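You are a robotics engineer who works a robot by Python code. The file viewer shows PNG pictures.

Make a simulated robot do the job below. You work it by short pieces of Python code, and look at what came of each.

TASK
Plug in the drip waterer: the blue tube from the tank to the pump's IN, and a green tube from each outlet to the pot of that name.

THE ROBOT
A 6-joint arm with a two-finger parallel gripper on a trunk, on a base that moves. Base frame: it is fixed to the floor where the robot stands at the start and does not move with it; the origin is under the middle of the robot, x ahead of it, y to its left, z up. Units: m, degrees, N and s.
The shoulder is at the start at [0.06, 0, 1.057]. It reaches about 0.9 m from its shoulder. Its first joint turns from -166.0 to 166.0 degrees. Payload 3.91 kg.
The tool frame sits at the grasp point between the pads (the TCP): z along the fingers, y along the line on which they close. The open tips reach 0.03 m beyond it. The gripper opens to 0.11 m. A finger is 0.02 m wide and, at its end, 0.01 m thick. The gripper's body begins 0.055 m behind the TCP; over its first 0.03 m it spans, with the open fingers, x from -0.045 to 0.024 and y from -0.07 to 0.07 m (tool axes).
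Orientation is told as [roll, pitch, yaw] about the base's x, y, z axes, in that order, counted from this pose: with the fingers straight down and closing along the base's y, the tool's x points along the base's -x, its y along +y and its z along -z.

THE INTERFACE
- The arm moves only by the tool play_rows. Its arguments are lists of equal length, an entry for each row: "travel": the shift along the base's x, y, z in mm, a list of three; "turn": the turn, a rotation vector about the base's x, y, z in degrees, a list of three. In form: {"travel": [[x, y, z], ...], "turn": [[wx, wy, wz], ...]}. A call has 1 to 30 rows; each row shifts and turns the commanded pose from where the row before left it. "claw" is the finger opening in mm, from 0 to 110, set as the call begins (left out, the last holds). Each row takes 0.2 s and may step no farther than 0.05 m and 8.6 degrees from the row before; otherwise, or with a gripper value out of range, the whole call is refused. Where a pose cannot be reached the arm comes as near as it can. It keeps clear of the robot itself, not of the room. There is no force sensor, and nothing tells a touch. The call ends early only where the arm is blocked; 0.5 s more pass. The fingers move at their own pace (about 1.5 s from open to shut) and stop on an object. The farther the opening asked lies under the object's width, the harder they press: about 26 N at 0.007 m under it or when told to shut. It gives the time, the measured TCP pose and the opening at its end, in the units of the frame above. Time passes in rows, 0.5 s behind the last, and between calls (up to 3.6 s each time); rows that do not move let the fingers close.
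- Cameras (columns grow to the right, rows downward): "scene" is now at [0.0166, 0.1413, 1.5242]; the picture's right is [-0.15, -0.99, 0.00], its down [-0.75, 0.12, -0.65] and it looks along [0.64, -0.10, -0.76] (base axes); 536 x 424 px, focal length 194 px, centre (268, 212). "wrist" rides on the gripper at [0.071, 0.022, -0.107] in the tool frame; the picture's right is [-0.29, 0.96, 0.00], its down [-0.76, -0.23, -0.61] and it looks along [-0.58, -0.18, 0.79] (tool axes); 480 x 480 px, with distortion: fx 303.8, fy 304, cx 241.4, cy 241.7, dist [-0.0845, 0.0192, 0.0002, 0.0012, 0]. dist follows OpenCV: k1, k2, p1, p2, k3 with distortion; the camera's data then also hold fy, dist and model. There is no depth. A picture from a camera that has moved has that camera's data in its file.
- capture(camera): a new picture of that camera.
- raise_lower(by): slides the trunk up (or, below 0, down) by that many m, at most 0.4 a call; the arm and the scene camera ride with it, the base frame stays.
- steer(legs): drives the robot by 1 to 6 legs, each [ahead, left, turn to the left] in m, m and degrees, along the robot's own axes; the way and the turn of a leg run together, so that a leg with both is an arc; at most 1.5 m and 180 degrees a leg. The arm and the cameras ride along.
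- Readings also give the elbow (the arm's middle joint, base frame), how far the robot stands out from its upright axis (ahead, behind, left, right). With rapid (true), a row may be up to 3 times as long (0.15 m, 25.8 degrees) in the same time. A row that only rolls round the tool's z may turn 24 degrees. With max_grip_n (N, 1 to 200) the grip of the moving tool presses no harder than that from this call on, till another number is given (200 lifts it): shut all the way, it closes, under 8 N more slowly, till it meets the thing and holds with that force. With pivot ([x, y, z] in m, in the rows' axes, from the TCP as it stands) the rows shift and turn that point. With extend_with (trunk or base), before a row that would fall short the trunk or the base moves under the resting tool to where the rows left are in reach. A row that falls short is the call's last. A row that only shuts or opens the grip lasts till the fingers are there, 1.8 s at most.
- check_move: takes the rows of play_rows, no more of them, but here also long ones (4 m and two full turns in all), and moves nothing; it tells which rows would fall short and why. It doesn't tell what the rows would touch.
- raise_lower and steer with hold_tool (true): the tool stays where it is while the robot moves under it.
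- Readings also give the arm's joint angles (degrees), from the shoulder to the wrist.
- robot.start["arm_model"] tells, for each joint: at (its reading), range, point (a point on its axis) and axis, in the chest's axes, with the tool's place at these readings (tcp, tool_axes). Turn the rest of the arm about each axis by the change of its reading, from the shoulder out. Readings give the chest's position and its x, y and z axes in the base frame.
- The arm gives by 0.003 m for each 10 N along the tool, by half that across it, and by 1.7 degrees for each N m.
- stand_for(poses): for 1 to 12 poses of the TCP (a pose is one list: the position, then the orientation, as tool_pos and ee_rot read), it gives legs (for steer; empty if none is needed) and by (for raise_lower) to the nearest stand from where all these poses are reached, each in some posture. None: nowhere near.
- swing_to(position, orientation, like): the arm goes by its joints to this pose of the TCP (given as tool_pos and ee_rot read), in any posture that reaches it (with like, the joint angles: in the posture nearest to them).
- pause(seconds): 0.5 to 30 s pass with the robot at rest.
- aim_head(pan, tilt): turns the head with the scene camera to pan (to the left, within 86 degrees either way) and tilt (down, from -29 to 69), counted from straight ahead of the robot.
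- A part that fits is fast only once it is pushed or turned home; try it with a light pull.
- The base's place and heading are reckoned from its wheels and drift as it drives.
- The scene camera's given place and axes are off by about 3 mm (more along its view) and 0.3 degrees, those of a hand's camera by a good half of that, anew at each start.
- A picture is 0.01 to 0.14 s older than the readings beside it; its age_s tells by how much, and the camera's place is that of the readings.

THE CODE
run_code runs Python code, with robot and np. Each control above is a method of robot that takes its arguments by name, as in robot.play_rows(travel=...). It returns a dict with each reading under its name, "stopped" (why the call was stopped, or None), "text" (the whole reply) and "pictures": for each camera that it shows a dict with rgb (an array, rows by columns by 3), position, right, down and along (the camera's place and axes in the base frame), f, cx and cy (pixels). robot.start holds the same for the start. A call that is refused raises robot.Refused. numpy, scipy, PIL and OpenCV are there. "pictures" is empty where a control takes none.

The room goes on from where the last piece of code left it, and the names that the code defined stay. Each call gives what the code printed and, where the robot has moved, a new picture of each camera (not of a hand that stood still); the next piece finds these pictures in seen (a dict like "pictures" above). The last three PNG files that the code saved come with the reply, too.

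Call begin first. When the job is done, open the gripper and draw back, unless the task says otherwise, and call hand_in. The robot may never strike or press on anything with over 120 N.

Request:
begin()

```text
The code runs in /workdir/runs/start0.
time: 0.0
tool_pos: [0.298, -0.1781, 1.1069]
ee_rot: [-0.1, 0.0, 0.0]
gripper_width: 0.11
joint angles: [36.6, 1.5, 0.0, 102.5, 0.0, 76.0, -36.6]
elbow: [0.0447, 0.0087, 1.4241]
trunk travel left (down, up): [-0.497, 0.093]
robot x, y, heading: [0.0002, -0.0014, 0.2]
stands out: [0.353, 0.296, 0.296, 0.296]
chest position: [-0.0008, 0.0002, 1.0568]
chest axes: [[1.0, 0.0, -0.0001], [0.0, 1.0, -0.0002], [0.0001, 0.0002, 1.0]]
head pan, tilt: [-8.8, 49.5]
at 0 s; pictures: scene, wrist
```

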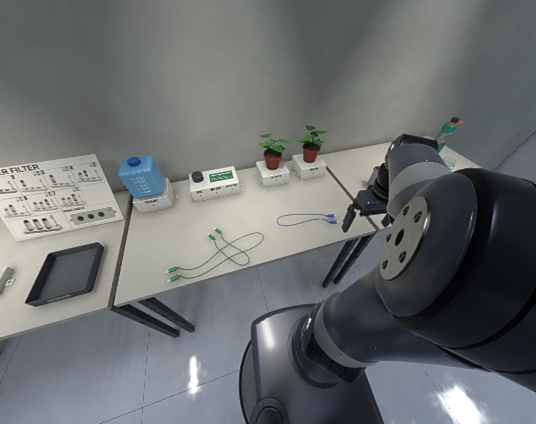

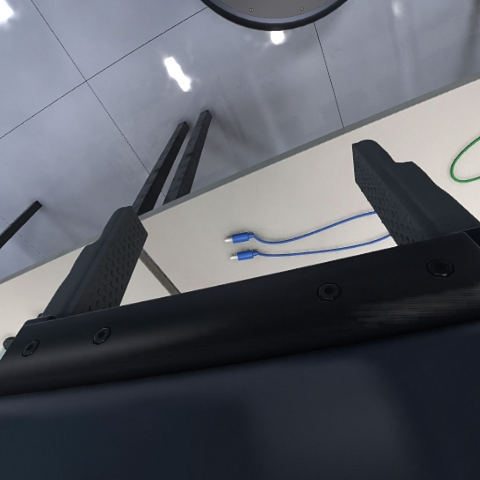

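```python
from PIL import Image
import cv2
print(robot.start.keys())
for k,v in robot.start.items():
    if k not in('pictures','text'): print(k,v)
p=robot.start['pictures']['scene']
print({k:v for k,v in p.items() if k!='rgb'})
p=robot.start['pictures']['wrist']
print({k:v for k,v in p.items() if k!='rgb'})
def crop(p,x0,y0,x1,y1,s,name):
    im=Image.fromarray(np.array(p['rgb']).astype(np.uint8)).crop((x0,y0,x1,y1)).resize((int((x1-x0)*s),int((y1-y0)*s)),Image.BICUBIC); im.save(name)
crop(robot.start['pictures']['scene'],100,110,370,300,4,'a.png')
```

```text
dict_keys(['stopped', 'text', 'time', 'tool_pos', 'ee_rot', 'gripper_width', 'joint angles', 'elbow', 'trunk travel left (down, up)', 'robot x, y, heading', 'stands out', 'chest position', 'chest axes', 'head pan, tilt', 'pictures', 'arm_model'])
stopped None
time 0.0
tool_pos [0.298, -0.1781, 1.1069]
ee_rot [-0.1, 0.0, 0.0]
gripper_width 0.11
joint angles [36.6, 1.5, 0.0, 102.5, 0.0, 76.0, -36.6]
elbow [0.0447, 0.0087, 1.4241]
trunk travel left (down, up) [-0.497, 0.093]
robot x, y, heading [0.0002, -0.0014, 0.2]
stands out [0.353, 0.296, 0.296, 0.296]
chest position [-0.0008, 0.0002, 1.0568]
chest axes [[1.0, 0.0, -0.0001], [0.0, 1.0, -0.0002], [0.0001, 0.0002, 1.0]]
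head pan, tilt [-8.8, 49.5]
arm_model {'at': [36.59, 1.47, 0.0, 102.54, 0.0, 75.99, -36.59], 'range': [[-164.0, 164.0], [-84.0, 118.0], [0.0, 0.0], [2.0, 152.0], [-164.0, 164.0], [-115.0, 115.0], [-172.0, 172.0]], 'point': [[0.0599, -0.0002, -0.1655], [0.0599, -0.0002, 0.0002], [0.0622, -0.0019, 0.1093], [0.0434, 0.012, 0.3648], [0.1213, -0.0458, 0.3097], [0.2993, -0.1779, 0.2544], [0.2993, -0.1779, 0.1844]], 'axis': [[0.0001, 0.0002, -1.0], [0.5961, 0.8029, 0.0002], [0.0, 0.0, 0.0], [0.5961, 0.8029, 0.0002], [0.7791, -0.5783, -0.2421], [0.596, 0.803, 0.0001], [0.0, 0.0002, -1.0]], 'slides': [False, False, False, False, False, False, False], 'tcp': [0.2993, -0.1779, 0.0494], 'tool_axes': [[-1.0, -0.0001, 0.0], [-0.0001, 1.0, 0.0002], [0.0, 0.0002, -1.0]]}
{'position': array([0.0166, 0.1413, 1.5242]), 'right': array([-1.529e-01, -9.882e-01,  2.000e-04]), 'down': array([-0.7514,  0.1161, -0.6495]), 'along': array([ 0.6419, -0.0995, -0.7603]), 'f': 194.2, 'cx': 268.0, 'cy': 212.0, 'age_s': 0.042}
{'position': array([ 0.2284, -0.1574,  1.2121]), 'right': array([ 2.886e-01,  9.575e-01, -6.000e-04]), 'down': array([ 0.7602, -0.2287,  0.6081]), 'along': array([ 0.5821, -0.1759, -0.7938]), 'f': 303.8, 'cx': 241.4, 'cy': 241.7, 'fy': 304.0, 'dist': array([-0.0845,  0.0192,  0.0002,  0.0012,  0.    ]), 'model': 'radial', 'age_s': 0.032}
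at 0 s; pictures: a.png
```

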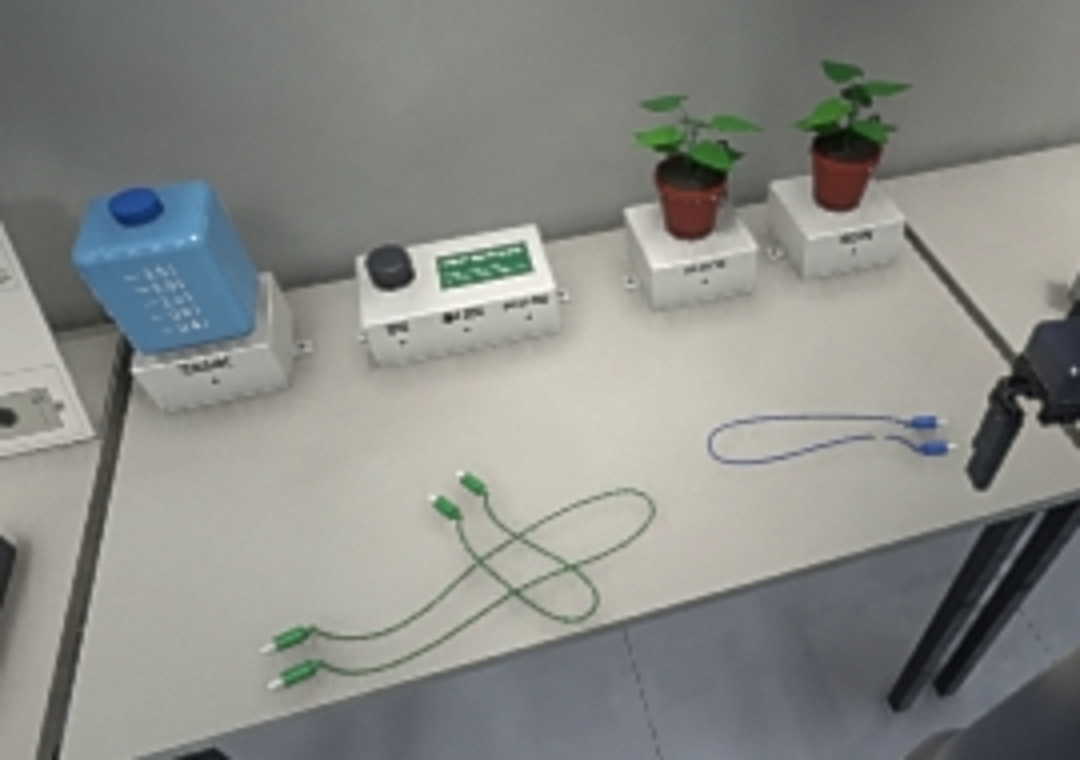

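```python
from scipy.spatial.transform import Rotation as Rot
np.set_printoptions(precision=4,suppress=True)
def ray(p,u,v):
    if 'dist' in p and p.get('dist') is not None:
        K=np.array([[p['f'],0,p['cx']],[0,p['fy'],p['cy']],[0,0,1]])
        x,y=cv2.undistortPoints(np.array([[[u,v]]],float),K,np.array(p['dist']))[0,0]
    else:
        x,y=(u-p['cx'])/p['f'],(v-p['cy'])/p['f']
    d=x*np.array(p['right'])+y*np.array(p['down'])+np.array(p['along'])
    return np.array(p['position']),d/np.linalg.norm(d)
def proj(p,X):
    X=np.atleast_2d(X)-np.array(p['position'])
    c=np.stack([X@np.array(p['right']),X@np.array(p['down']),X@np.array(p['along'])],1)
    if 'dist' in p and p.get('dist') is not None:
        K=np.array([[p['f'],0,p['cx']],[0,p['fy'],p['cy']],[0,0,1]])
        return cv2.projectPoints(c,np.zeros(3),np.zeros(3),K,np.array(p['dist']))[0][:,0]
    return c[:,:2]/c[:,2:]*p['f']+[p['cx'],p['cy']]
def onz(p,u,v,z):
    o,d=ray(p,u,v); return o+d*(z-o[2])/d[2]
def tri(obs):
    A=np.zeros((3,3));b=np.zeros(3)
    for p,u,v in obs:
        o,d=ray(p,u,v);M=np.eye(3)-np.outer(d,d);A+=M;b+=M@o
    X=np.linalg.solve(A,b)
    return X,[np.round(proj(p,X)[0]-[u,v],1) for p,u,v in obs]
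S0=robot.start['pictures']['scene'];W0=robot.start['pictures']['wrist']
print(tri([(S0,331,215.5),(W0,241,237)]))
print(tri([(S0,333.5,222),(W0,245,255)]))
z=0.75
X,_=tri([(S0,333.5,222),(W0,245,255)]);z=X[2]-0.005
for n,(u,v) in dict(tankL=(141,212.5),tankR=(172.5,207),pumpL=(194,201),pumpR=(240,193),p1L=(264,187),p1R=(288,183),p2L=(302,180),p2R=(325,176),g1=(173,269.5),g2=(174,278),g3=(211.5,236.5),g4=(218,231),edgeL=(114,305),edgeR=(370,233),back=(250,168)).items():
    print(n,onz(S0,u,v,z))
```

```text
(array([ 0.5381, -0.2462,  0.8027]), [array([0.8, 3.2]), array([3.1, 8.6])])
(array([ 0.5101, -0.236 ,  0.8396]), [array([ 0.5, -3.3]), array([ 0.4, -9.7])])
tankL [0.6862 0.6363 0.8346]
tankR [0.6995 0.4969 0.8346]
pumpL [0.7245 0.3991 0.8346]
pumpR [0.7465 0.1726 0.8346]
p1L [0.7726 0.0454 0.8346]
p1R [ 0.7843 -0.086   0.8346]
p2L [ 0.7967 -0.1666  0.8346]
p2R [ 0.8102 -0.3018  0.8346]
g1 [0.3744 0.4441 0.8346]
g2 [0.3403 0.4353 0.8346]
g3 [0.501  0.3072 0.8346]
g4 [0.5253 0.2805 0.8346]
edgeL [0.2762 0.6174 0.8346]
edgeR [ 0.4155 -0.3619  0.8346]
back [0.946  0.1028 0.8346]
at 0 s; pictures: none, as the robot has not moved
```

```python
print(tri([(S0,331,215.5),(W0,245,255)]))
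print(tri([(S0,333.5,222),(W0,241,237)]))
z=0.81
for n,(u,v) in dict(tankL=(141,212.5),tankR=(172.5,207),pumpL=(194,201),pumpR=(240,193),p1L=(264,187),p1R=(288,183),p2L=(302,180),p2R=(325,176),g1=(173,269.5),g2=(174,278),g3=(211.5,236.5),g4=(218,231),edgeL=(114,305),edgeR=(370,233),back=(250,168)).items():
    print(n,onz(S0,u,v,z))
crop(W0,200,190,400,290,5,'a.png')
```

```text
(array([ 0.5601, -0.251 ,  0.8001]), [array([ 0. , -0.1]), array([-0. , -0.3])])
(array([ 0.5164, -0.2452,  0.8057]), [array([-0. , -0.1]), array([-0. , -0.2])])
tankL [0.71  0.654 0.81 ]
tankR [0.7238 0.5096 0.81  ]
pumpL [0.7497 0.4083 0.81  ]
pumpR [0.7725 0.1737 0.81  ]
p1L [0.7995 0.042  0.81  ]
p1R [ 0.8116 -0.0941  0.81  ]
p2L [ 0.8245 -0.1776  0.81  ]
p2R [ 0.8385 -0.3175  0.81  ]
g1 [0.3871 0.4549 0.81  ]
g2 [0.3518 0.4458 0.81  ]
g3 [0.5182 0.3131 0.81  ]
g4 [0.5434 0.2854 0.81  ]
edgeL [0.2854 0.6344 0.81  ]
edgeR [ 0.4297 -0.3799  0.81  ]
back [0.9791 0.1015 0.81  ]
at 0 s; pictures: a.png
```

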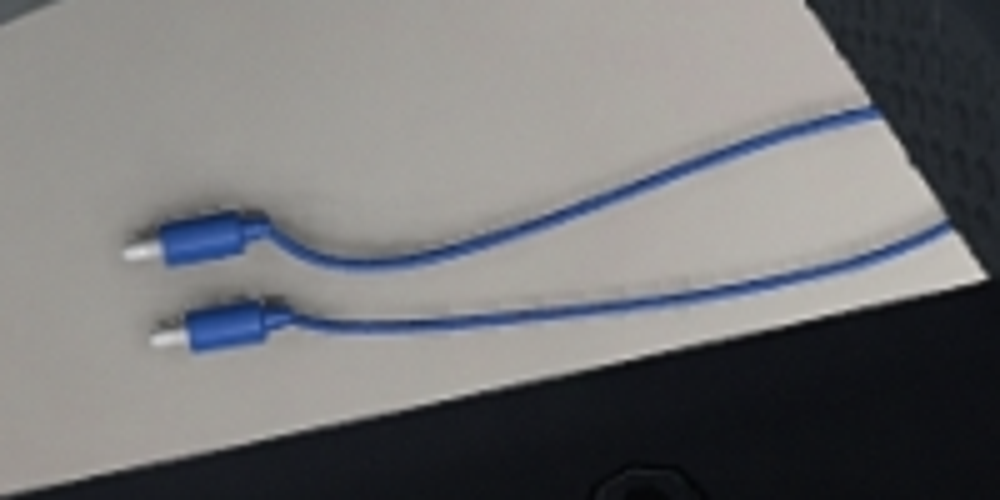

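```python
R0=np.diag([-1.,1,-1])
def Rof(rpy): return Rot.from_euler('xyz',rpy,degrees=True).as_matrix()@R0
def rpyof(R): return Rot.from_matrix(R@R0).as_euler('xyz',degrees=True)
st=dict(robot.start)
def upd(r,quiet=False):
    global st
    st=r
    if not quiet or r['stopped']: print('t',r['time'],'pos',r['tool_pos'],'rot',r['ee_rot'],'w',r['gripper_width'],'j',r['joint angles'],'stop',r['stopped'])
    return r
def cur(): return np.array(st['tool_pos'],float),Rof(st['ee_rot'])
def rows(p0,Ra,p1,Rb,step=0.04,astep=7.0):
    d=np.array(p1)-p0; rv=Rot.from_matrix(Rb@Ra.T).as_rotvec(degrees=True)
    n=int(max(1,np.ceil(np.linalg.norm(d)/step),np.ceil(np.linalg.norm(rv)/astep)))
    return [list(d/n*1000)]*n,[list(rv/n)]*n
def goto(p,rpy=None,step=0.04,astep=7.0,quiet=False,**kw):
    p0,Ra=cur(); Rb=Ra if rpy is None else (Rof(rpy) if np.ndim(rpy)==1 else rpy)
    T,W=rows(p0,Ra,p,Rb,step,astep)
    for i in range(0,len(T),30):
        r=upd(robot.play_rows(travel=T[i:i+30],turn=W[i:i+30],**kw),quiet)
        if r['stopped']: break
    return r
def chk(p,rpy):
    p0,Ra=cur(); T,W=rows(p0,Ra,p,Rof(rpy),0.05,8.5)
    return robot.check_move(travel=T,turn=W)['text']
def cap(c='wrist'):
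    r=robot.capture(camera=c); return r['pictures'][c]
print(chk([0.5,0.2,1.0],[0,-30,7]))
r=goto([0.5,0.2,1.0],[0,-30,7])
print(r['text'])
```

```text
every row is in reach
t 3.5 pos [0.5021, 0.2014, 0.9996] rot [0.1, -30.1, 6.7] w 0.11 j [-28.8, 25.9, 0.0, 99.9, -23.0, 27.9, 39.8] stop None
time: 3.5
tool_pos: [0.5021, 0.2014, 0.9996]
ee_rot: [0.1, -30.1, 6.7]
gripper_width: 0.11
joint angles: [-28.8, 25.9, 0.0, 99.9, -23.0, 27.9, 39.8]
elbow: [0.1759, 0.0632, 1.3938]
joints allow a turn about the tool's z of: [130.0, -210.0]
trunk travel left (down, up): [-0.497, 0.093]
robot x, y, heading: [0.0002, -0.0014, 0.2]
stands out: [0.532, 0.296, 0.296, 0.296]
chest position: [0.0007, 0.001, 1.0563]
chest axes: [[1.0, 0.0, -0.0005], [0.0, 1.0, -0.0008], [0.0005, 0.0008, 1.0]]
head pan, tilt: [-8.8, 49.5]
at 4 s; pictures: scene, wrist
```

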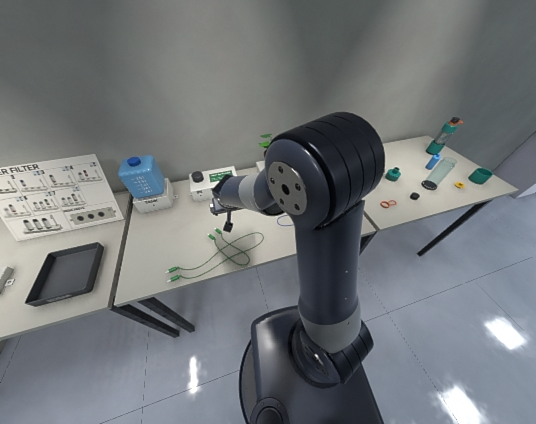

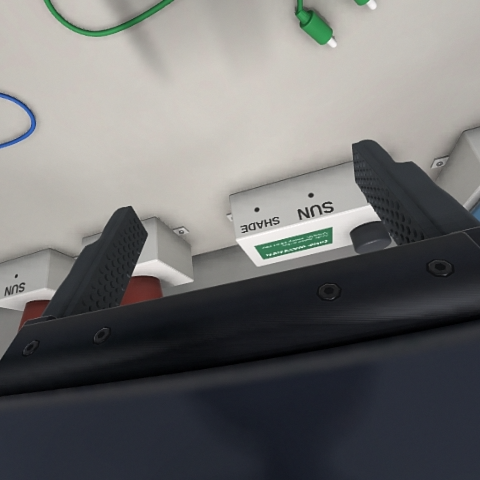

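```python
from PIL import ImageDraw
V={}
V['a']=seen['wrist']
def upright(p,name,s=2,box=None):
    im=Image.fromarray(np.array(p['rgb']).astype(np.uint8)).resize((480*s,480*s),Image.BICUBIC).rotate(163,Image.BICUBIC)
    if box: im=im.crop(box)
    im.save(name)
goto([0.64,0.27,0.93],[0,-35,15]); V['pump1']=cap()
goto([0.66,0.02,0.93],[0,-35,15]); V['pot1']=cap()
goto([0.68,-0.2,0.93],[0,-35,15]); V['pot2']=cap()
upright(V['pump1'],'a.png');upright(V['pot1'],'b.png');upright(V['pot2'],'c.png')
```

```text
t 5.4 pos [0.6375, 0.2697, 0.9298] rot [-0.1, -34.8, 15.4] w 0.11 j [-27.1, 50.2, 0.0, 74.2, -18.1, 22.3, 26.5] stop None
t 7.9 pos [0.6601, 0.0185, 0.9308] rot [0.0, -35.2, 15.0] w 0.11 j [1.6, 46.0, 0.0, 82.5, 29.2, 19.7, -41.3] stop None
t 9.5 pos [0.683, -0.2006, 0.9295] rot [0.2, -35.2, 15.0] w 0.11 j [24.5, 54.9, 0.0, 64.9, 37.1, 37.7, -64.9] stop None
at 10 s; pictures: scene, wrist, a.png, b.png, c.png
```

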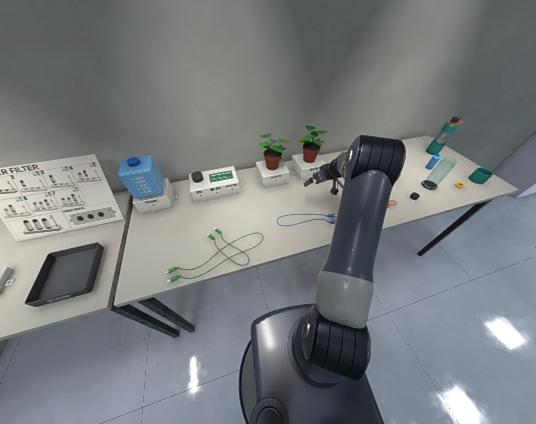

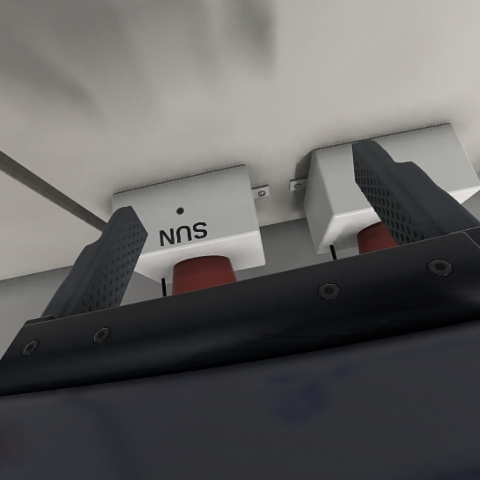

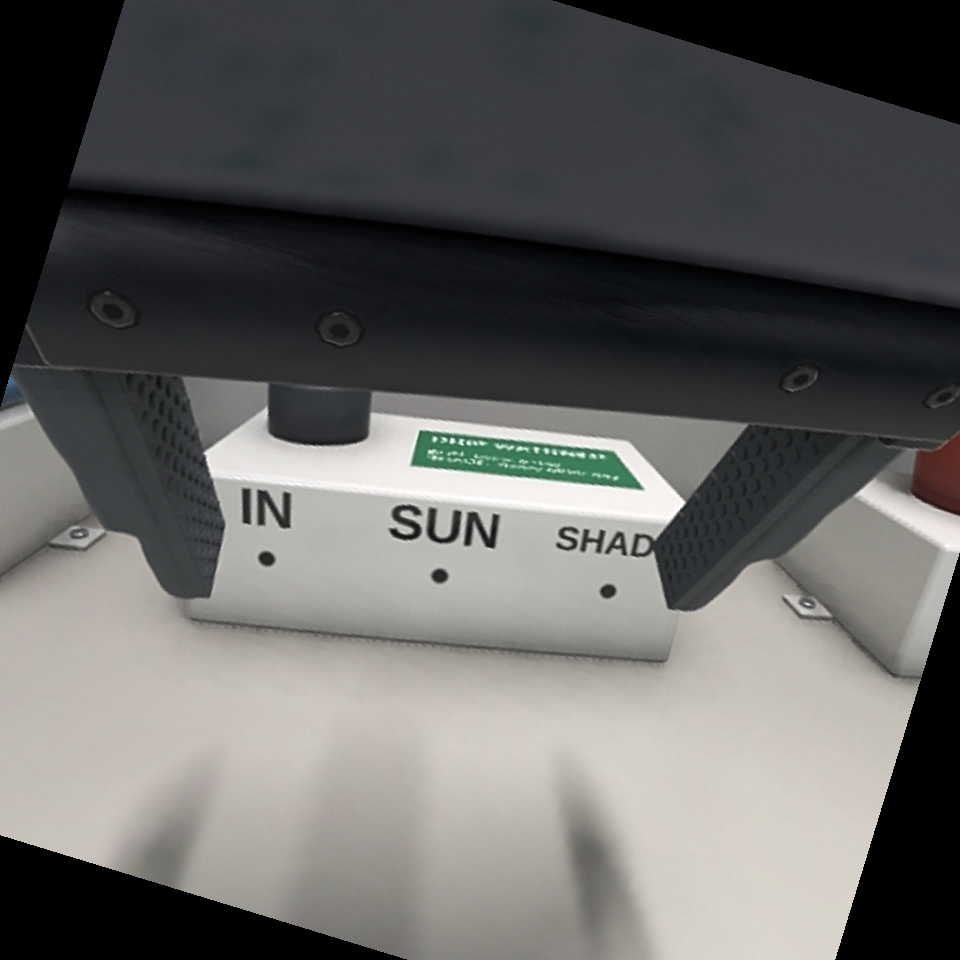

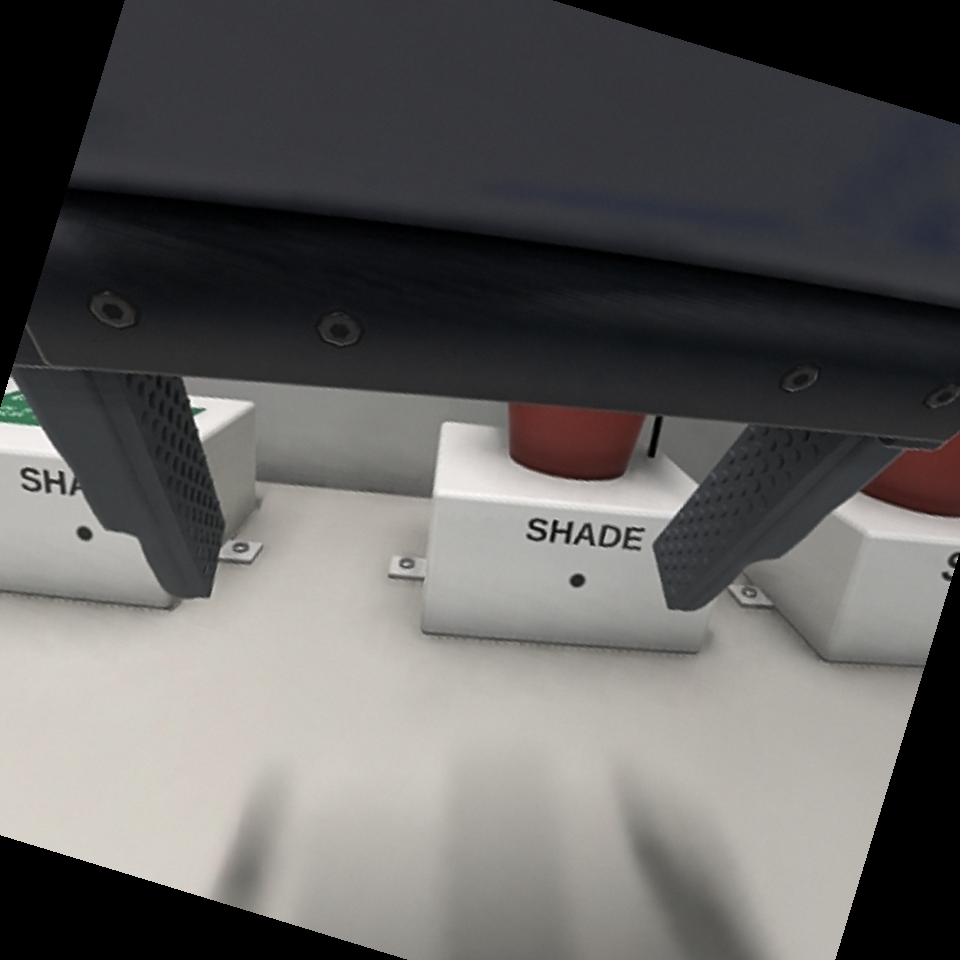

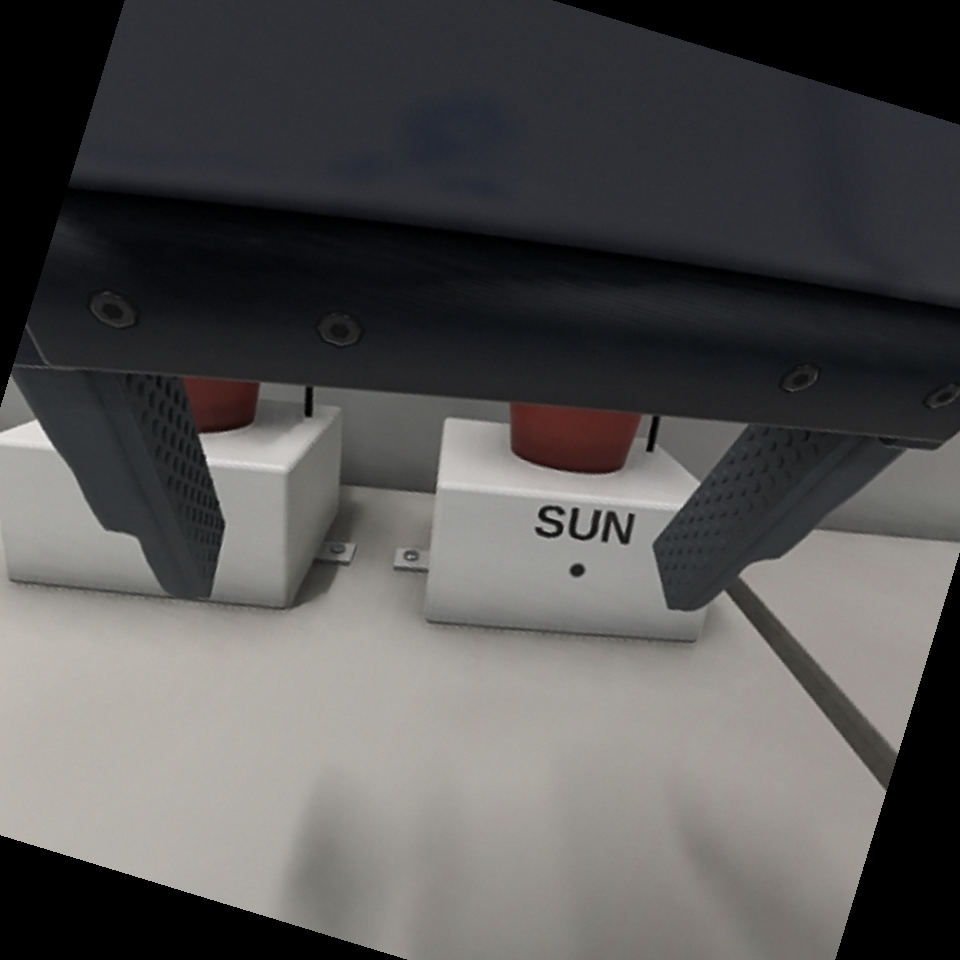

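```python
from scipy import ndimage as ndi
def blobs(p,thr=0.6,amin=6,amax=600):
    g=np.array(p['rgb']).astype(float).mean(2)
    bg=ndi.median_filter(g,25)
    m=(g<thr*bg)&(bg>100)
    L,n=ndi.label(m);out=[]
    for i in range(1,n+1):
        ys,xs=np.nonzero(L==i)
        if amin<=len(xs)<=amax:
            w,h=np.ptp(xs)+1,np.ptp(ys)+1
            if len(xs)>0.62*w*h and 0.55<w/h<1.8:
                mm=ndi.binary_dilation(L==i,iterations=2)
                wt=np.clip((bg-g)/bg-0.1,0,None)*mm
                cy,cx=ndi.center_of_mass(wt); out.append((round(cx,2),round(cy,2),len(xs),w,h))
    return out
for k in V: print(k,blobs(V[k]))
goto([0.55,-0.15,1.0],[0,0,7]); V['t1']=cap()
goto([0.52,0.1,1.0],[0,10,7]); V['t2']=cap()
goto([0.50,0.33,1.0],[0,10,7]); V['t3']=cap()
upright(V['t1'],'a.png');upright(V['t2'],'b.png');upright(V['t3'],'c.png')
```

```text
a [(np.float64(310.49), np.float64(194.85), 20, np.int64(6), np.int64(5)), (np.float64(256.45), np.float64(209.24), 15, np.int64(4), np.int64(4)), (np.float64(15.88), np.float64(275.6), 8, np.int64(3), np.int64(4))]
pump1 [(np.float64(329.93), np.float64(170.65), 46, np.int64(9), np.int64(7)), (np.float64(244.68), np.float64(187.71), 45, np.int64(8), np.int64(7)), (np.float64(161.95), np.float64(205.0), 41, np.int64(7), np.int64(7))]
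pot1 [(np.float64(420.71), np.float64(156.05), 43, np.int64(8), np.int64(7)), (np.float64(178.17), np.float64(205.62), 37, np.int64(7), np.int64(7)), (np.float64(2.16), np.float64(261.62), 16, np.int64(5), np.int64(4))]
pot2 [(np.float64(179.72), np.float64(210.53), 36, np.int64(7), np.int64(6)), (np.float64(331.44), np.float64(246.9), 11, np.int64(4), np.int64(4))]
t 11.3 pos [0.5472, -0.149, 1.0012] rot [-0.3, 0.2, 6.8] w 0.11 j [16.9, 39.3, 0.0, 72.1, -0.5, 68.6, -23.5] stop None
t 13.7 pos [0.5219, 0.0981, 0.998] rot [0.1, 10.4, 7.2] w 0.11 j [-11.6, 39.5, 0.0, 73.1, 1.0, 77.6, 4.0] stop None
t 15.4 pos [0.4971, 0.3328, 1.0012] rot [0.0, 9.8, 7.1] w 0.11 j [-35.5, 49.9, 0.0, 54.2, 4.7, 84.5, 27.5] stop None
at 15 s; pictures: scene, wrist, a.png, b.png, c.png
```

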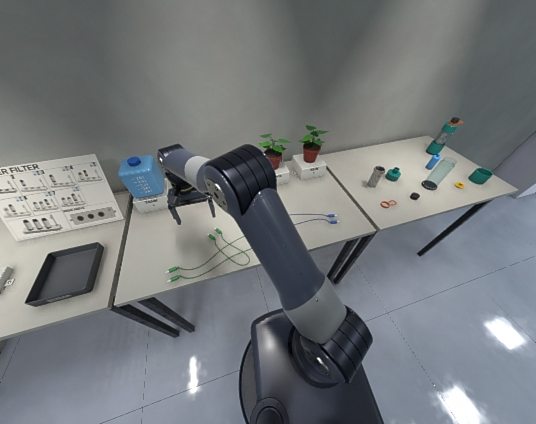

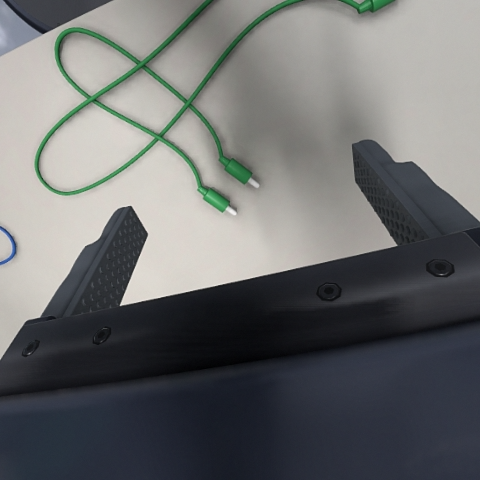

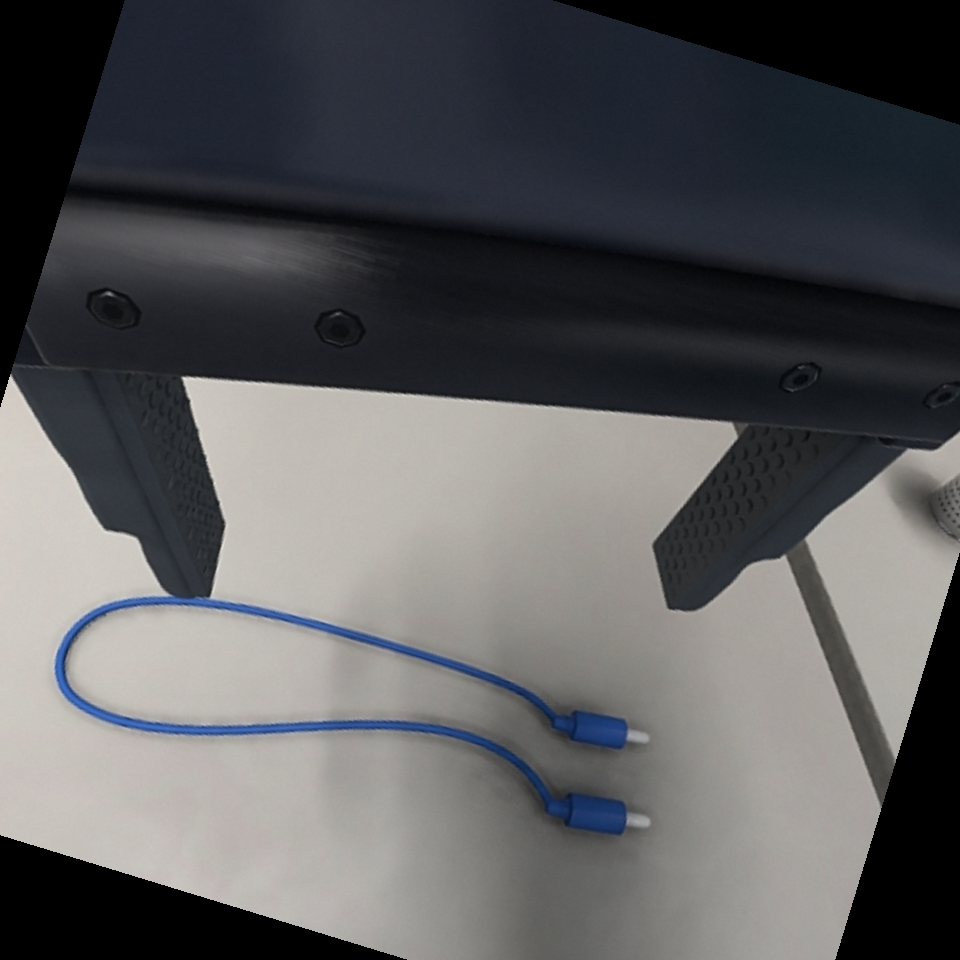

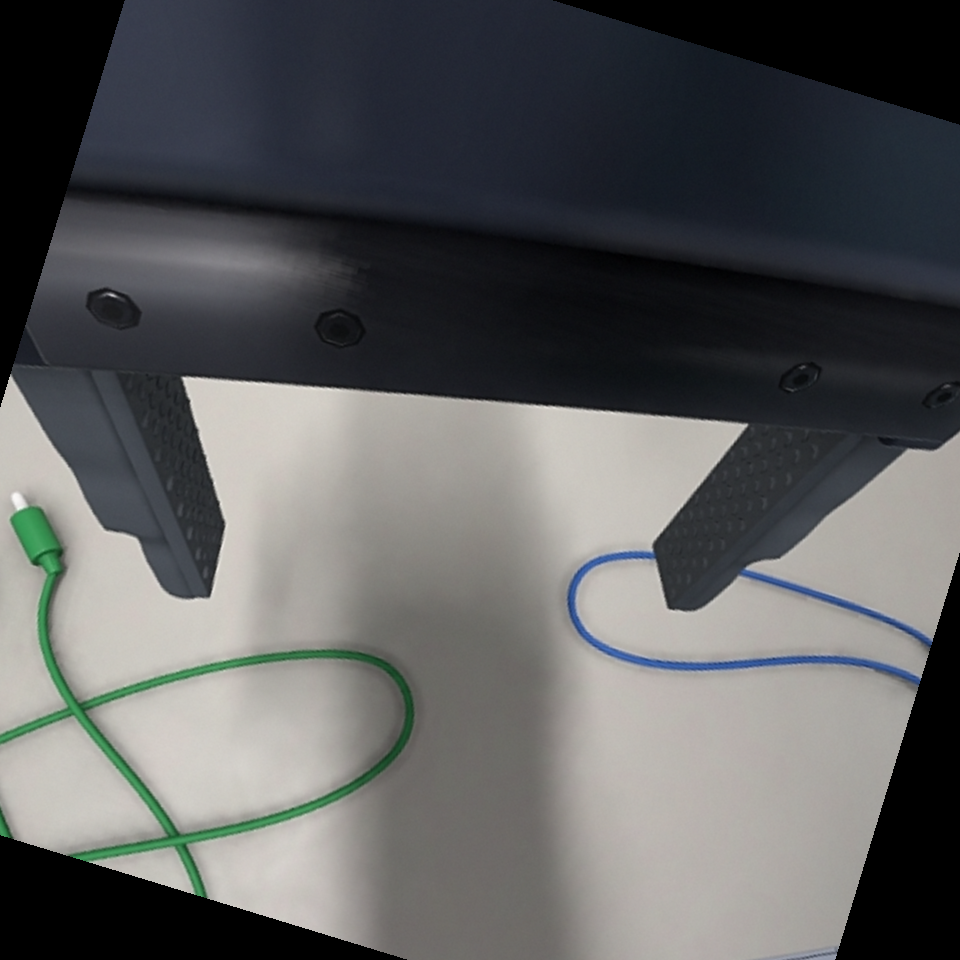

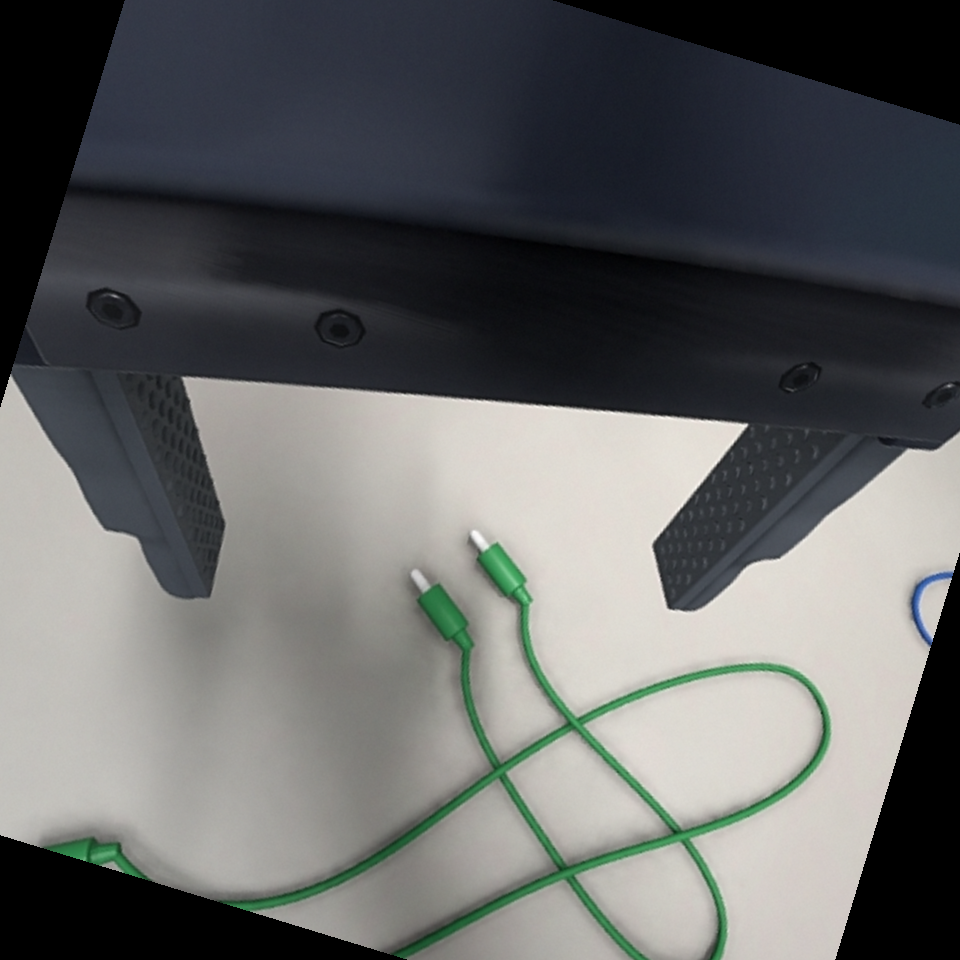

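```python
H={}
H['pSUN']=tri([(V['a'],310.49,194.85),(V['pump1'],244.68,187.71)])
H['pSHADE']=tri([(V['a'],256.45,209.24),(V['pump1'],161.95,205.0),(V['pot1'],420.71,156.05)])
H['SUN']=tri([(V['a'],15.88,275.6),(V['pot2'],179.72,210.53)])
for k in H: print(k,H[k])
goto([0.46,0.25,0.92],[0,10,7]); V['t4']=cap()
goto([0.44,0.36,0.95],[0,10,7]); V['t5']=cap()
def ortho(p,x0,x1,y0,y1,z,res=0.0005,name=None,grid=0.05):
    xs=np.arange(x1,x0,-res);ys=np.arange(y1,y0,-res)
    X,Y=np.meshgrid(xs,ys,indexing='ij')
    P=np.stack([X.ravel(),Y.ravel(),np.full(X.size,z)],1)
    uv=fproj(p,P).reshape(len(xs),len(ys),2).astype(np.float32)
    im=cv2.remap(np.array(p['rgb']).astype(np.uint8),uv[...,0],uv[...,1],cv2.INTER_CUBIC)
    I=Image.fromarray(im);d=ImageDraw.Draw(I)
    if grid:
        for x in np.arange(np.ceil(x0/grid)*grid,x1,grid):
            r=(x1-x)/res
            d.text((2,r),'%.3f'%x,fill=(255,0,0))
            for y in np.arange(np.ceil(y0/grid)*grid,y1,grid):
                c=(y1-y)/res; d.line([c-3,r,c+3,r],fill=(255,0,0)); d.line([c,r-3,c,r+3],fill=(255,0,0))
        for y in np.arange(np.ceil(y0/grid)*grid,y1,grid): d.text(((y1-y)/res,2),'%.3f'%y,fill=(255,0,0))
    if name: I.save(name)
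    return im
def fproj(p,X):
    X=np.atleast_2d(X)-np.array(p['position'])
    c=np.stack([X@np.array(p['right']),X@np.array(p['down']),X@np.array(p['along'])],1)
    x=c[:,0]/c[:,2];y=c[:,1]/c[:,2]
    if p.get('dist') is not None:
        k1,k2,p1,p2,k3=p['dist'];r2=x*x+y*y;f=1+k1*r2+k2*r2*r2
        x,y=x*f+2*p1*x*y+p2*(r2+2*x*x),y*f+p1*(r2+2*y*y)+2*p2*x*y
    o=np.stack([x*p['f']+p['cx'],y*p.get('fy',p['f'])+p['cy']],1)
    o[c[:,2]<=0]=-100
    return o
ortho(V['t4'],0.36,0.56,0.1,0.36,0.8,0.00025,'a.png')
ortho(V['t5'],0.3,0.6,0.08,0.54,0.8,0.0005,'b.png')
ortho(V['t1'],0.45,0.65,-0.32,0.05,0.8,0.0004,'c.png')
```

```text
pSUN (array([0.7648, 0.2872, 0.8404]), [array([0. , 0.1]), array([-0.1, -0.2])])
pSHADE (array([0.7774, 0.2081, 0.8393]), [array([-0.1,  0. ]), array([-0. , -0.5]), array([0.1, 0.4])])
SUN (array([ 0.8406, -0.2462,  0.8403]), [array([-0. ,  0.1]), array([ 0. , -0.1])])
t 16.5 pos [0.4614, 0.2489, 0.9188] rot [0.1, 9.8, 6.6] w 0.11 j [-30.0, 45.7, 0.0, 78.0, 4.5, 65.4, 21.1] stop None
t 17.7 pos [0.4378, 0.3631, 0.951] rot [0.0, 10.0, 7.2] w 0.11 j [-41.5, 49.4, 0.0, 64.4, 5.7, 74.6, 32.4] stop None
at 18 s; pictures: scene, wrist, a.png, b.png, c.png
```

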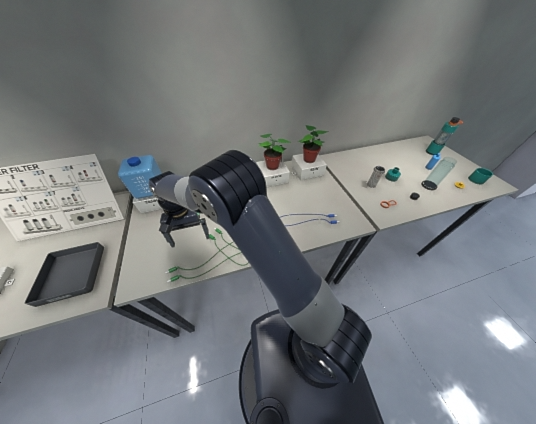

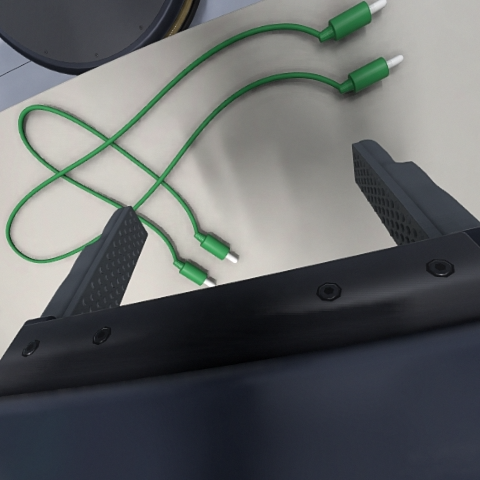

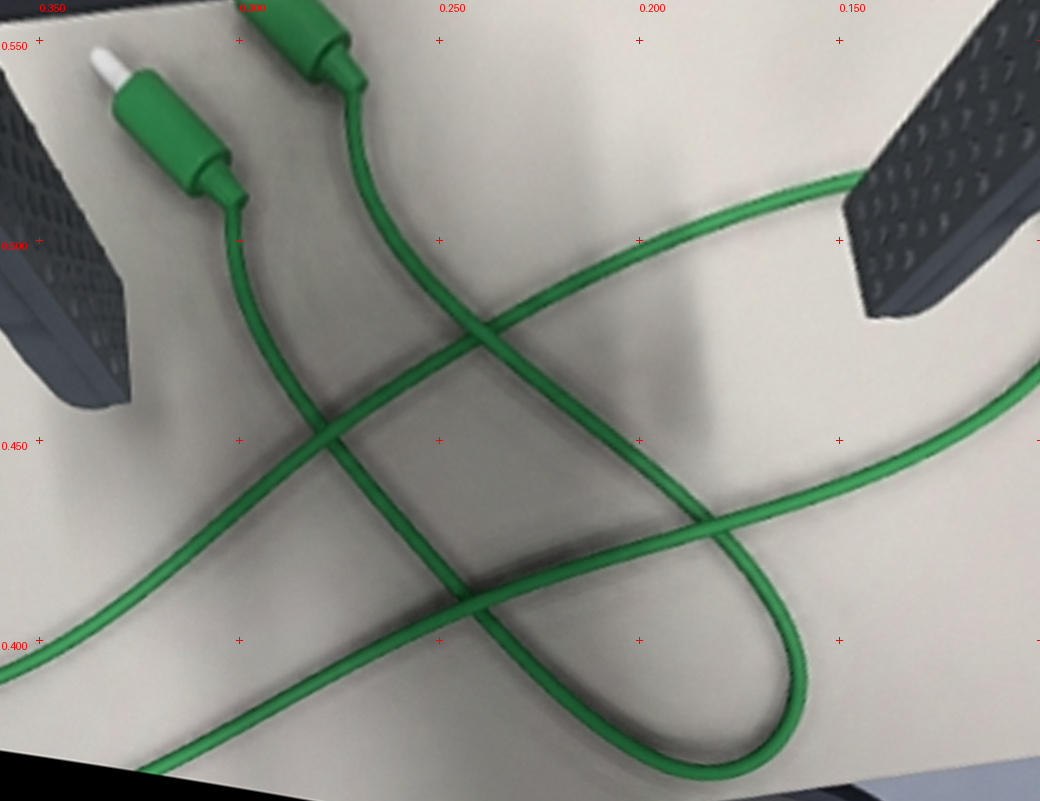

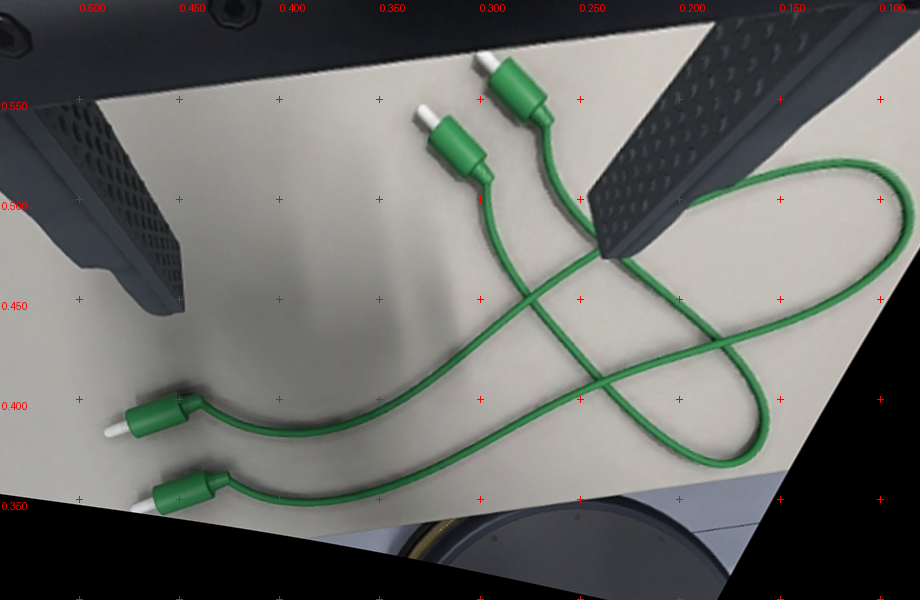

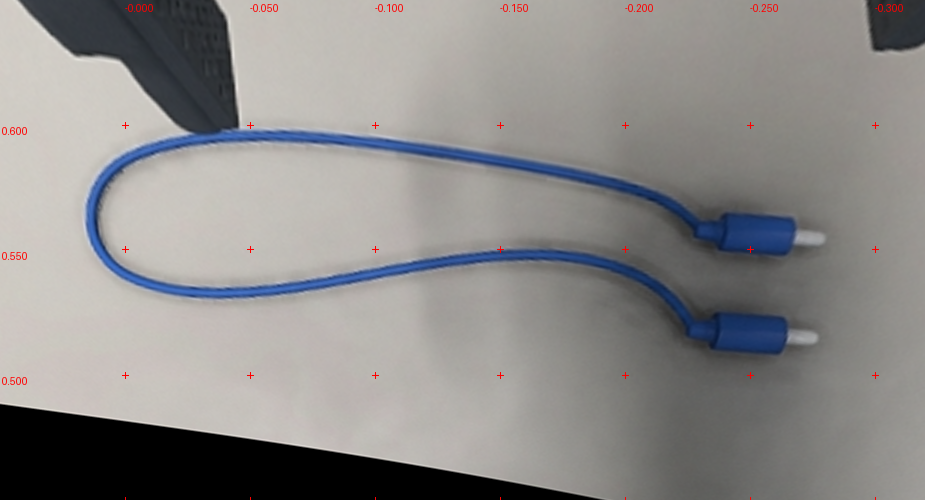

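```python
p=V['t5'];P,R=cur()
Rc=np.stack([p['right'],p['down'],p['along']],1)
print('cam in tool',R.T@(p['position']-P));print(R.T@Rc)
P_,R_=np.array(robot.start['tool_pos']),Rof(robot.start['ee_rot'])
print('cam in tool',R_.T@(W0['position']-P_));print(R_.T@np.stack([W0['right'],W0['down'],W0['along']],1))
def gcrop(p,u,v,h,s,name=None,marks=(),tick=10):
    x0,y0=int(u-h),int(v-h)
    im=Image.fromarray(np.array(p['rgb']).astype(np.uint8)).crop((x0,y0,x0+2*h,y0+2*h)).resize((2*h*s,2*h*s),Image.BICUBIC)
    d=ImageDraw.Draw(im)
    for x in range(x0,x0+2*h):
        if x%tick==0: c=(x-x0+.5)*s; d.line([c,0,c,8],fill=(255,0,0)); d.text((c+2,8),str(x),fill=(255,0,0))
    for y in range(y0,y0+2*h):
        if y%tick==0: c=(y-y0+.5)*s; d.line([0,c,8,c],fill=(255,0,0)); d.text((10,c-4),str(y),fill=(255,0,0))
    for m in marks:
        a,b=(m[0]-x0+.5)*s,(m[1]-y0+.5)*s; col=m[2] if len(m)>2 else (255,0,255)
        d.line([a-5,b,a+5,b],fill=col); d.line([a,b-5,a,b+5],fill=col)
    if name: im.save(name)
    return im
def side(ims,name):
    I=Image.new('RGB',(sum(i.width for i in ims),max(i.height for i in ims)));x=0
    for i in ims: I.paste(i,(x,0));x+=i.width
    I.save(name)
mk=[tuple(fproj(p,P+R@np.array([x,y,0.03]))[0]) for x in(-.01,.01) for y in(-.055,.055)]
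print(mk)
side([gcrop(p,365,165,35,8,marks=mk),gcrop(p,130,225,35,8,marks=mk)],'a.png')
```

```text
cam in tool [ 0.0684  0.0198 -0.1064]
[[-0.2901 -0.7595 -0.5823]
 [ 0.957  -0.2289 -0.1782]
 [ 0.0021 -0.6089  0.7932]]
cam in tool [ 0.0696  0.0205 -0.1052]
[[-0.2886 -0.7602 -0.5821]
 [ 0.9575 -0.2298 -0.1745]
 [-0.0011 -0.6077  0.7941]]
[(np.float64(153.93649135470142), np.float64(230.17339670041213)), (np.float64(356.4954326582935), np.float64(177.65246580039314)), (np.float64(136.65898528659295), np.float64(200.0573574442864)), (np.float64(353.03060064902627), np.float64(139.23332752931938))]
at 18 s; pictures: a.png
```

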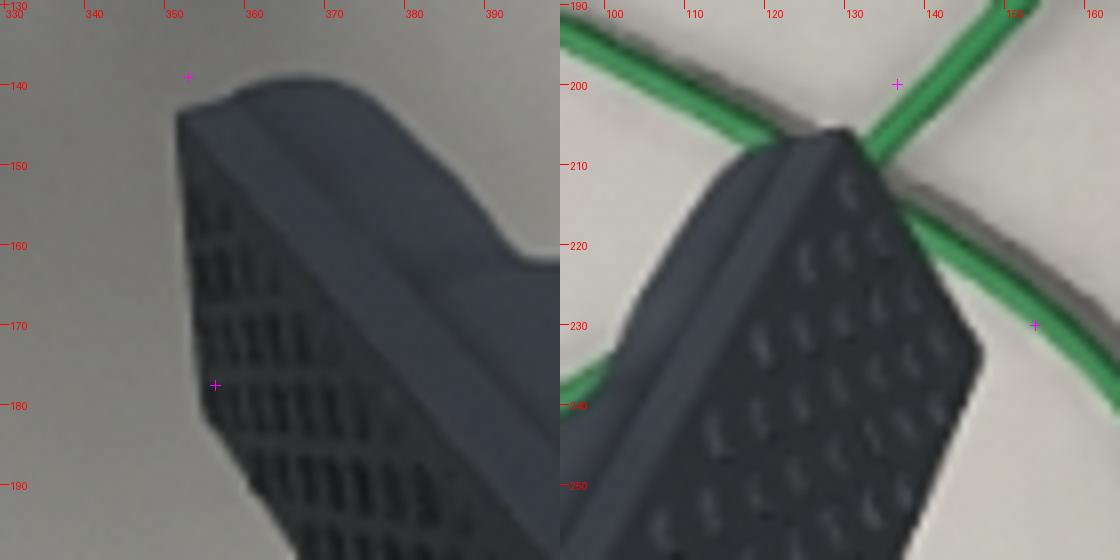

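```python
CP,CR=cur()   # commanded pose (tracked)
def goto(p,rpy=None,step=0.04,astep=7.0,quiet=True,settle=0,**kw):
    global CP,CR
    Rb=CR if rpy is None else (Rof(rpy) if np.ndim(rpy)==1 else rpy)
    T,W=rows(CP,CR,p,Rb,step,astep)
    T=T+[[0,0,0]]*settle;W=W+[[0,0,0]]*settle
    for i in range(0,len(T),30):
        r=upd(robot.play_rows(travel=T[i:i+30],turn=W[i:i+30],**kw),quiet)
        if r['stopped']:
            print(r['text']); CP,CR=cur(); return r
    CP,CR=np.array(p,float),Rb
    return r
def camR(p): return np.stack([p['right'],p['down'],p['along']],1)
cal=[]
def rec():
    p=cap();P,R=cur();cal.append(dict(p=p,P=P,R=R,CP=CP.copy(),CR=CR.copy()));return p
goto([0.55,0.3,0.97],[0,-20,8])
for pos,rpy in [([0.66,0.28,0.91],[0,-25,8]),([0.70,0.27,0.88],[0,-25,8]),([0.66,0.2,0.90],[0,-25,35]),([0.64,0.33,0.92],[0,-25,-20]),([0.66,0.28,0.92],[20,-25,8]),([0.66,0.28,0.92],[-20,-25,8]),([0.62,0.27,0.88],[0,-42,8]),([0.68,0.28,0.96],[0,-5,8])]:
    print(chk(pos,rpy)[:80])
    r=goto(pos,rpy,settle=2)
    p=rec();c=cal[-1]
    print('meas-cmd',(c['P']-CP)*1000,'cam in cmd',CR.T@(p['position']-CP)*1000,Rot.from_matrix(CR.T@camR(p)).as_rotvec(degrees=True),'cam in meas',c['R'].T@(p['position']-c['P'])*1000)
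    print([(float(b[0]),float(b[1]),b[2]) for b in blobs(p)])
```

```text
every row is in reach
meas-cmd [ 2.9 -3.8 -0.8] cam in cmd [  69.8907   15.3417 -103.3171] [-25.3079 -34.8766 102.549 ] cam in meas [  72.1035   18.7605 -104.8759]
[(265.0, 217.98, 52), (176.75, 240.17, 43)]
every row is in reach
meas-cmd [ 2.5 -3.3 -0.1] cam in cmd [  70.9531   16.8362 -105.7986] [-25.2936 -34.8204 102.5102] cam in meas [  73.1747   19.6924 -106.5859]
[(281.06, 220.89, 81), (172.19, 247.7, 64)]
every row is in reach
meas-cmd [ 2.7 -3.2 -1.7] cam in cmd [  72.2697   16.5391 -103.8747] [-25.7656 -35.1112 102.7069] cam in meas [  71.0647   19.9486 -106.2788]
[(367.09, 238.73, 35), (290.82, 239.68, 42), (202.0, 240.84, 52), (53.29, 289.46, 11)]
every row is in reach
meas-cmd [ 3.6 -4.  -1.3] cam in cmd [  68.3583   19.7046 -103.0439] [-25.6506 -35.057  102.4696] cam in meas [  71.7435   21.8602 -106.558 ]
[(277.7, 217.91, 35), (218.02, 251.75, 24)]
every row is in reach
meas-cmd [ 1.5 -3.3 -1.1] cam in cmd [  70.933    15.6037 -105.4902] [-25.8607 -34.8075 102.5079] cam in meas [  71.1846   19.4031 -105.7815]
[(297.76, 185.92, 45), (215.36, 223.95, 48)]
every row is in reach
meas-cmd [ 1.5 -3.5 -1.2] cam in cmd [  69.3355   18.0825 -102.5157] [-25.7409 -34.9915 102.4703] cam in meas [  69.573    20.4261 -105.4136]
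[(309.64, 200.01, 50), (223.48, 205.53, 36), (64.56, 217.11, 13)]
every row is in reach
meas-cmd [ 2.  -3.1 -0.8] cam in cmd [  72.1938   17.0578 -104.4306] [-25.6768 -34.7007 102.4068] cam in meas [  73.1258   20.4732 -105.831 ]
[(357.82, 196.85, 53), (269.7, 218.31, 50), (377.8, 226.97, 23), (188.96, 238.23, 40), (152.3, 258.1, 24), (1.23, 285.45, 21)]
every row is in reach
meas-cmd [ 2.7 -4.1  1.2] cam in cmd [  69.1443   15.8315 -106.4313] [-25.9292 -34.693  102.3583] cam in meas [  71.3087   20.4074 -105.4161]
[(355.79, 190.35, 31), (266.51, 212.62, 30)]
at 32 s; pictures: scene, wrist
```

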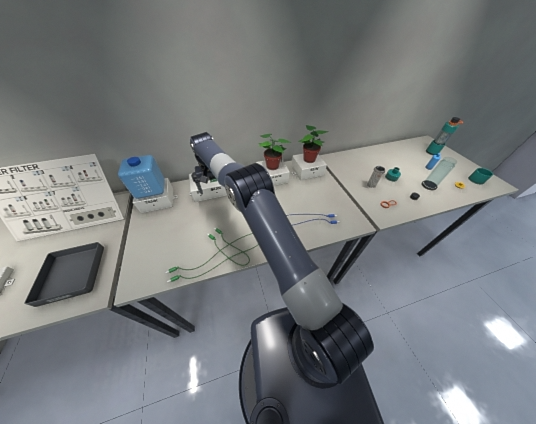

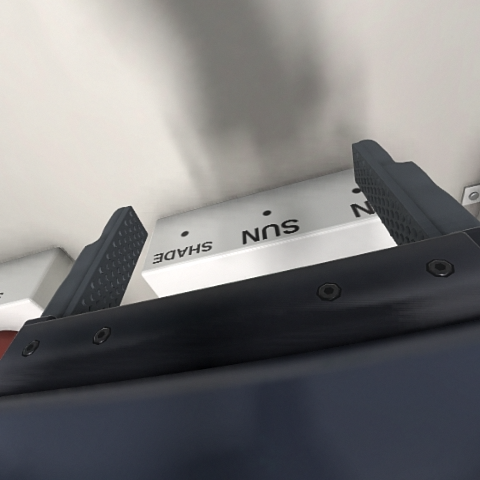

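```python
from scipy.optimize import least_squares
obsL=[{1:(265.0,217.98),2:(176.75,240.17)},{1:(281.06,220.89),2:(172.19,247.7)},{0:(367.09,238.73),1:(290.82,239.68),2:(202.0,240.84)},{0:(277.7,217.91),1:(218.02,251.75)},{1:(297.76,185.92),2:(215.36,223.95)},{1:(309.64,200.01),2:(223.48,205.53)},{0:(357.82,196.85),1:(269.7,218.31),2:(188.96,238.23)},{0:(355.79,190.35),1:(266.51,212.62)}]
H0=np.array([[0.753,0.366,0.84],[0.7648,0.2872,0.8404],[0.7774,0.2081,0.8393]])
for c in cal: print(np.round(fproj(c['p'],H0),0).tolist())
ims=[Image.fromarray(np.array(c['p']['rgb']).astype(np.uint8)).crop((100,120,440,320)) for c in cal]
I=Image.new('RGB',(340*4,400))
for i,im in enumerate(ims): I.paste(im,(340*(i%4),200*(i//4)))
I.save('a.png')
```

```text
[[363.0, 193.0], [265.0, 218.0], [176.0, 240.0]]
[[402.0, 191.0], [280.0, 222.0], [172.0, 248.0]]
[[369.0, 238.0], [292.0, 240.0], [202.0, 241.0]]
[[353.0, 173.0], [274.0, 220.0], [216.0, 253.0]]
[[298.0, 186.0], [216.0, 224.0], [129.0, 265.0]]
[[417.0, 190.0], [307.0, 198.0], [221.0, 204.0]]
[[357.0, 199.0], [269.0, 221.0], [188.0, 240.0]]
[[354.0, 187.0], [265.0, 210.0], [183.0, 232.0]]
at 32 s; pictures: a.png
```

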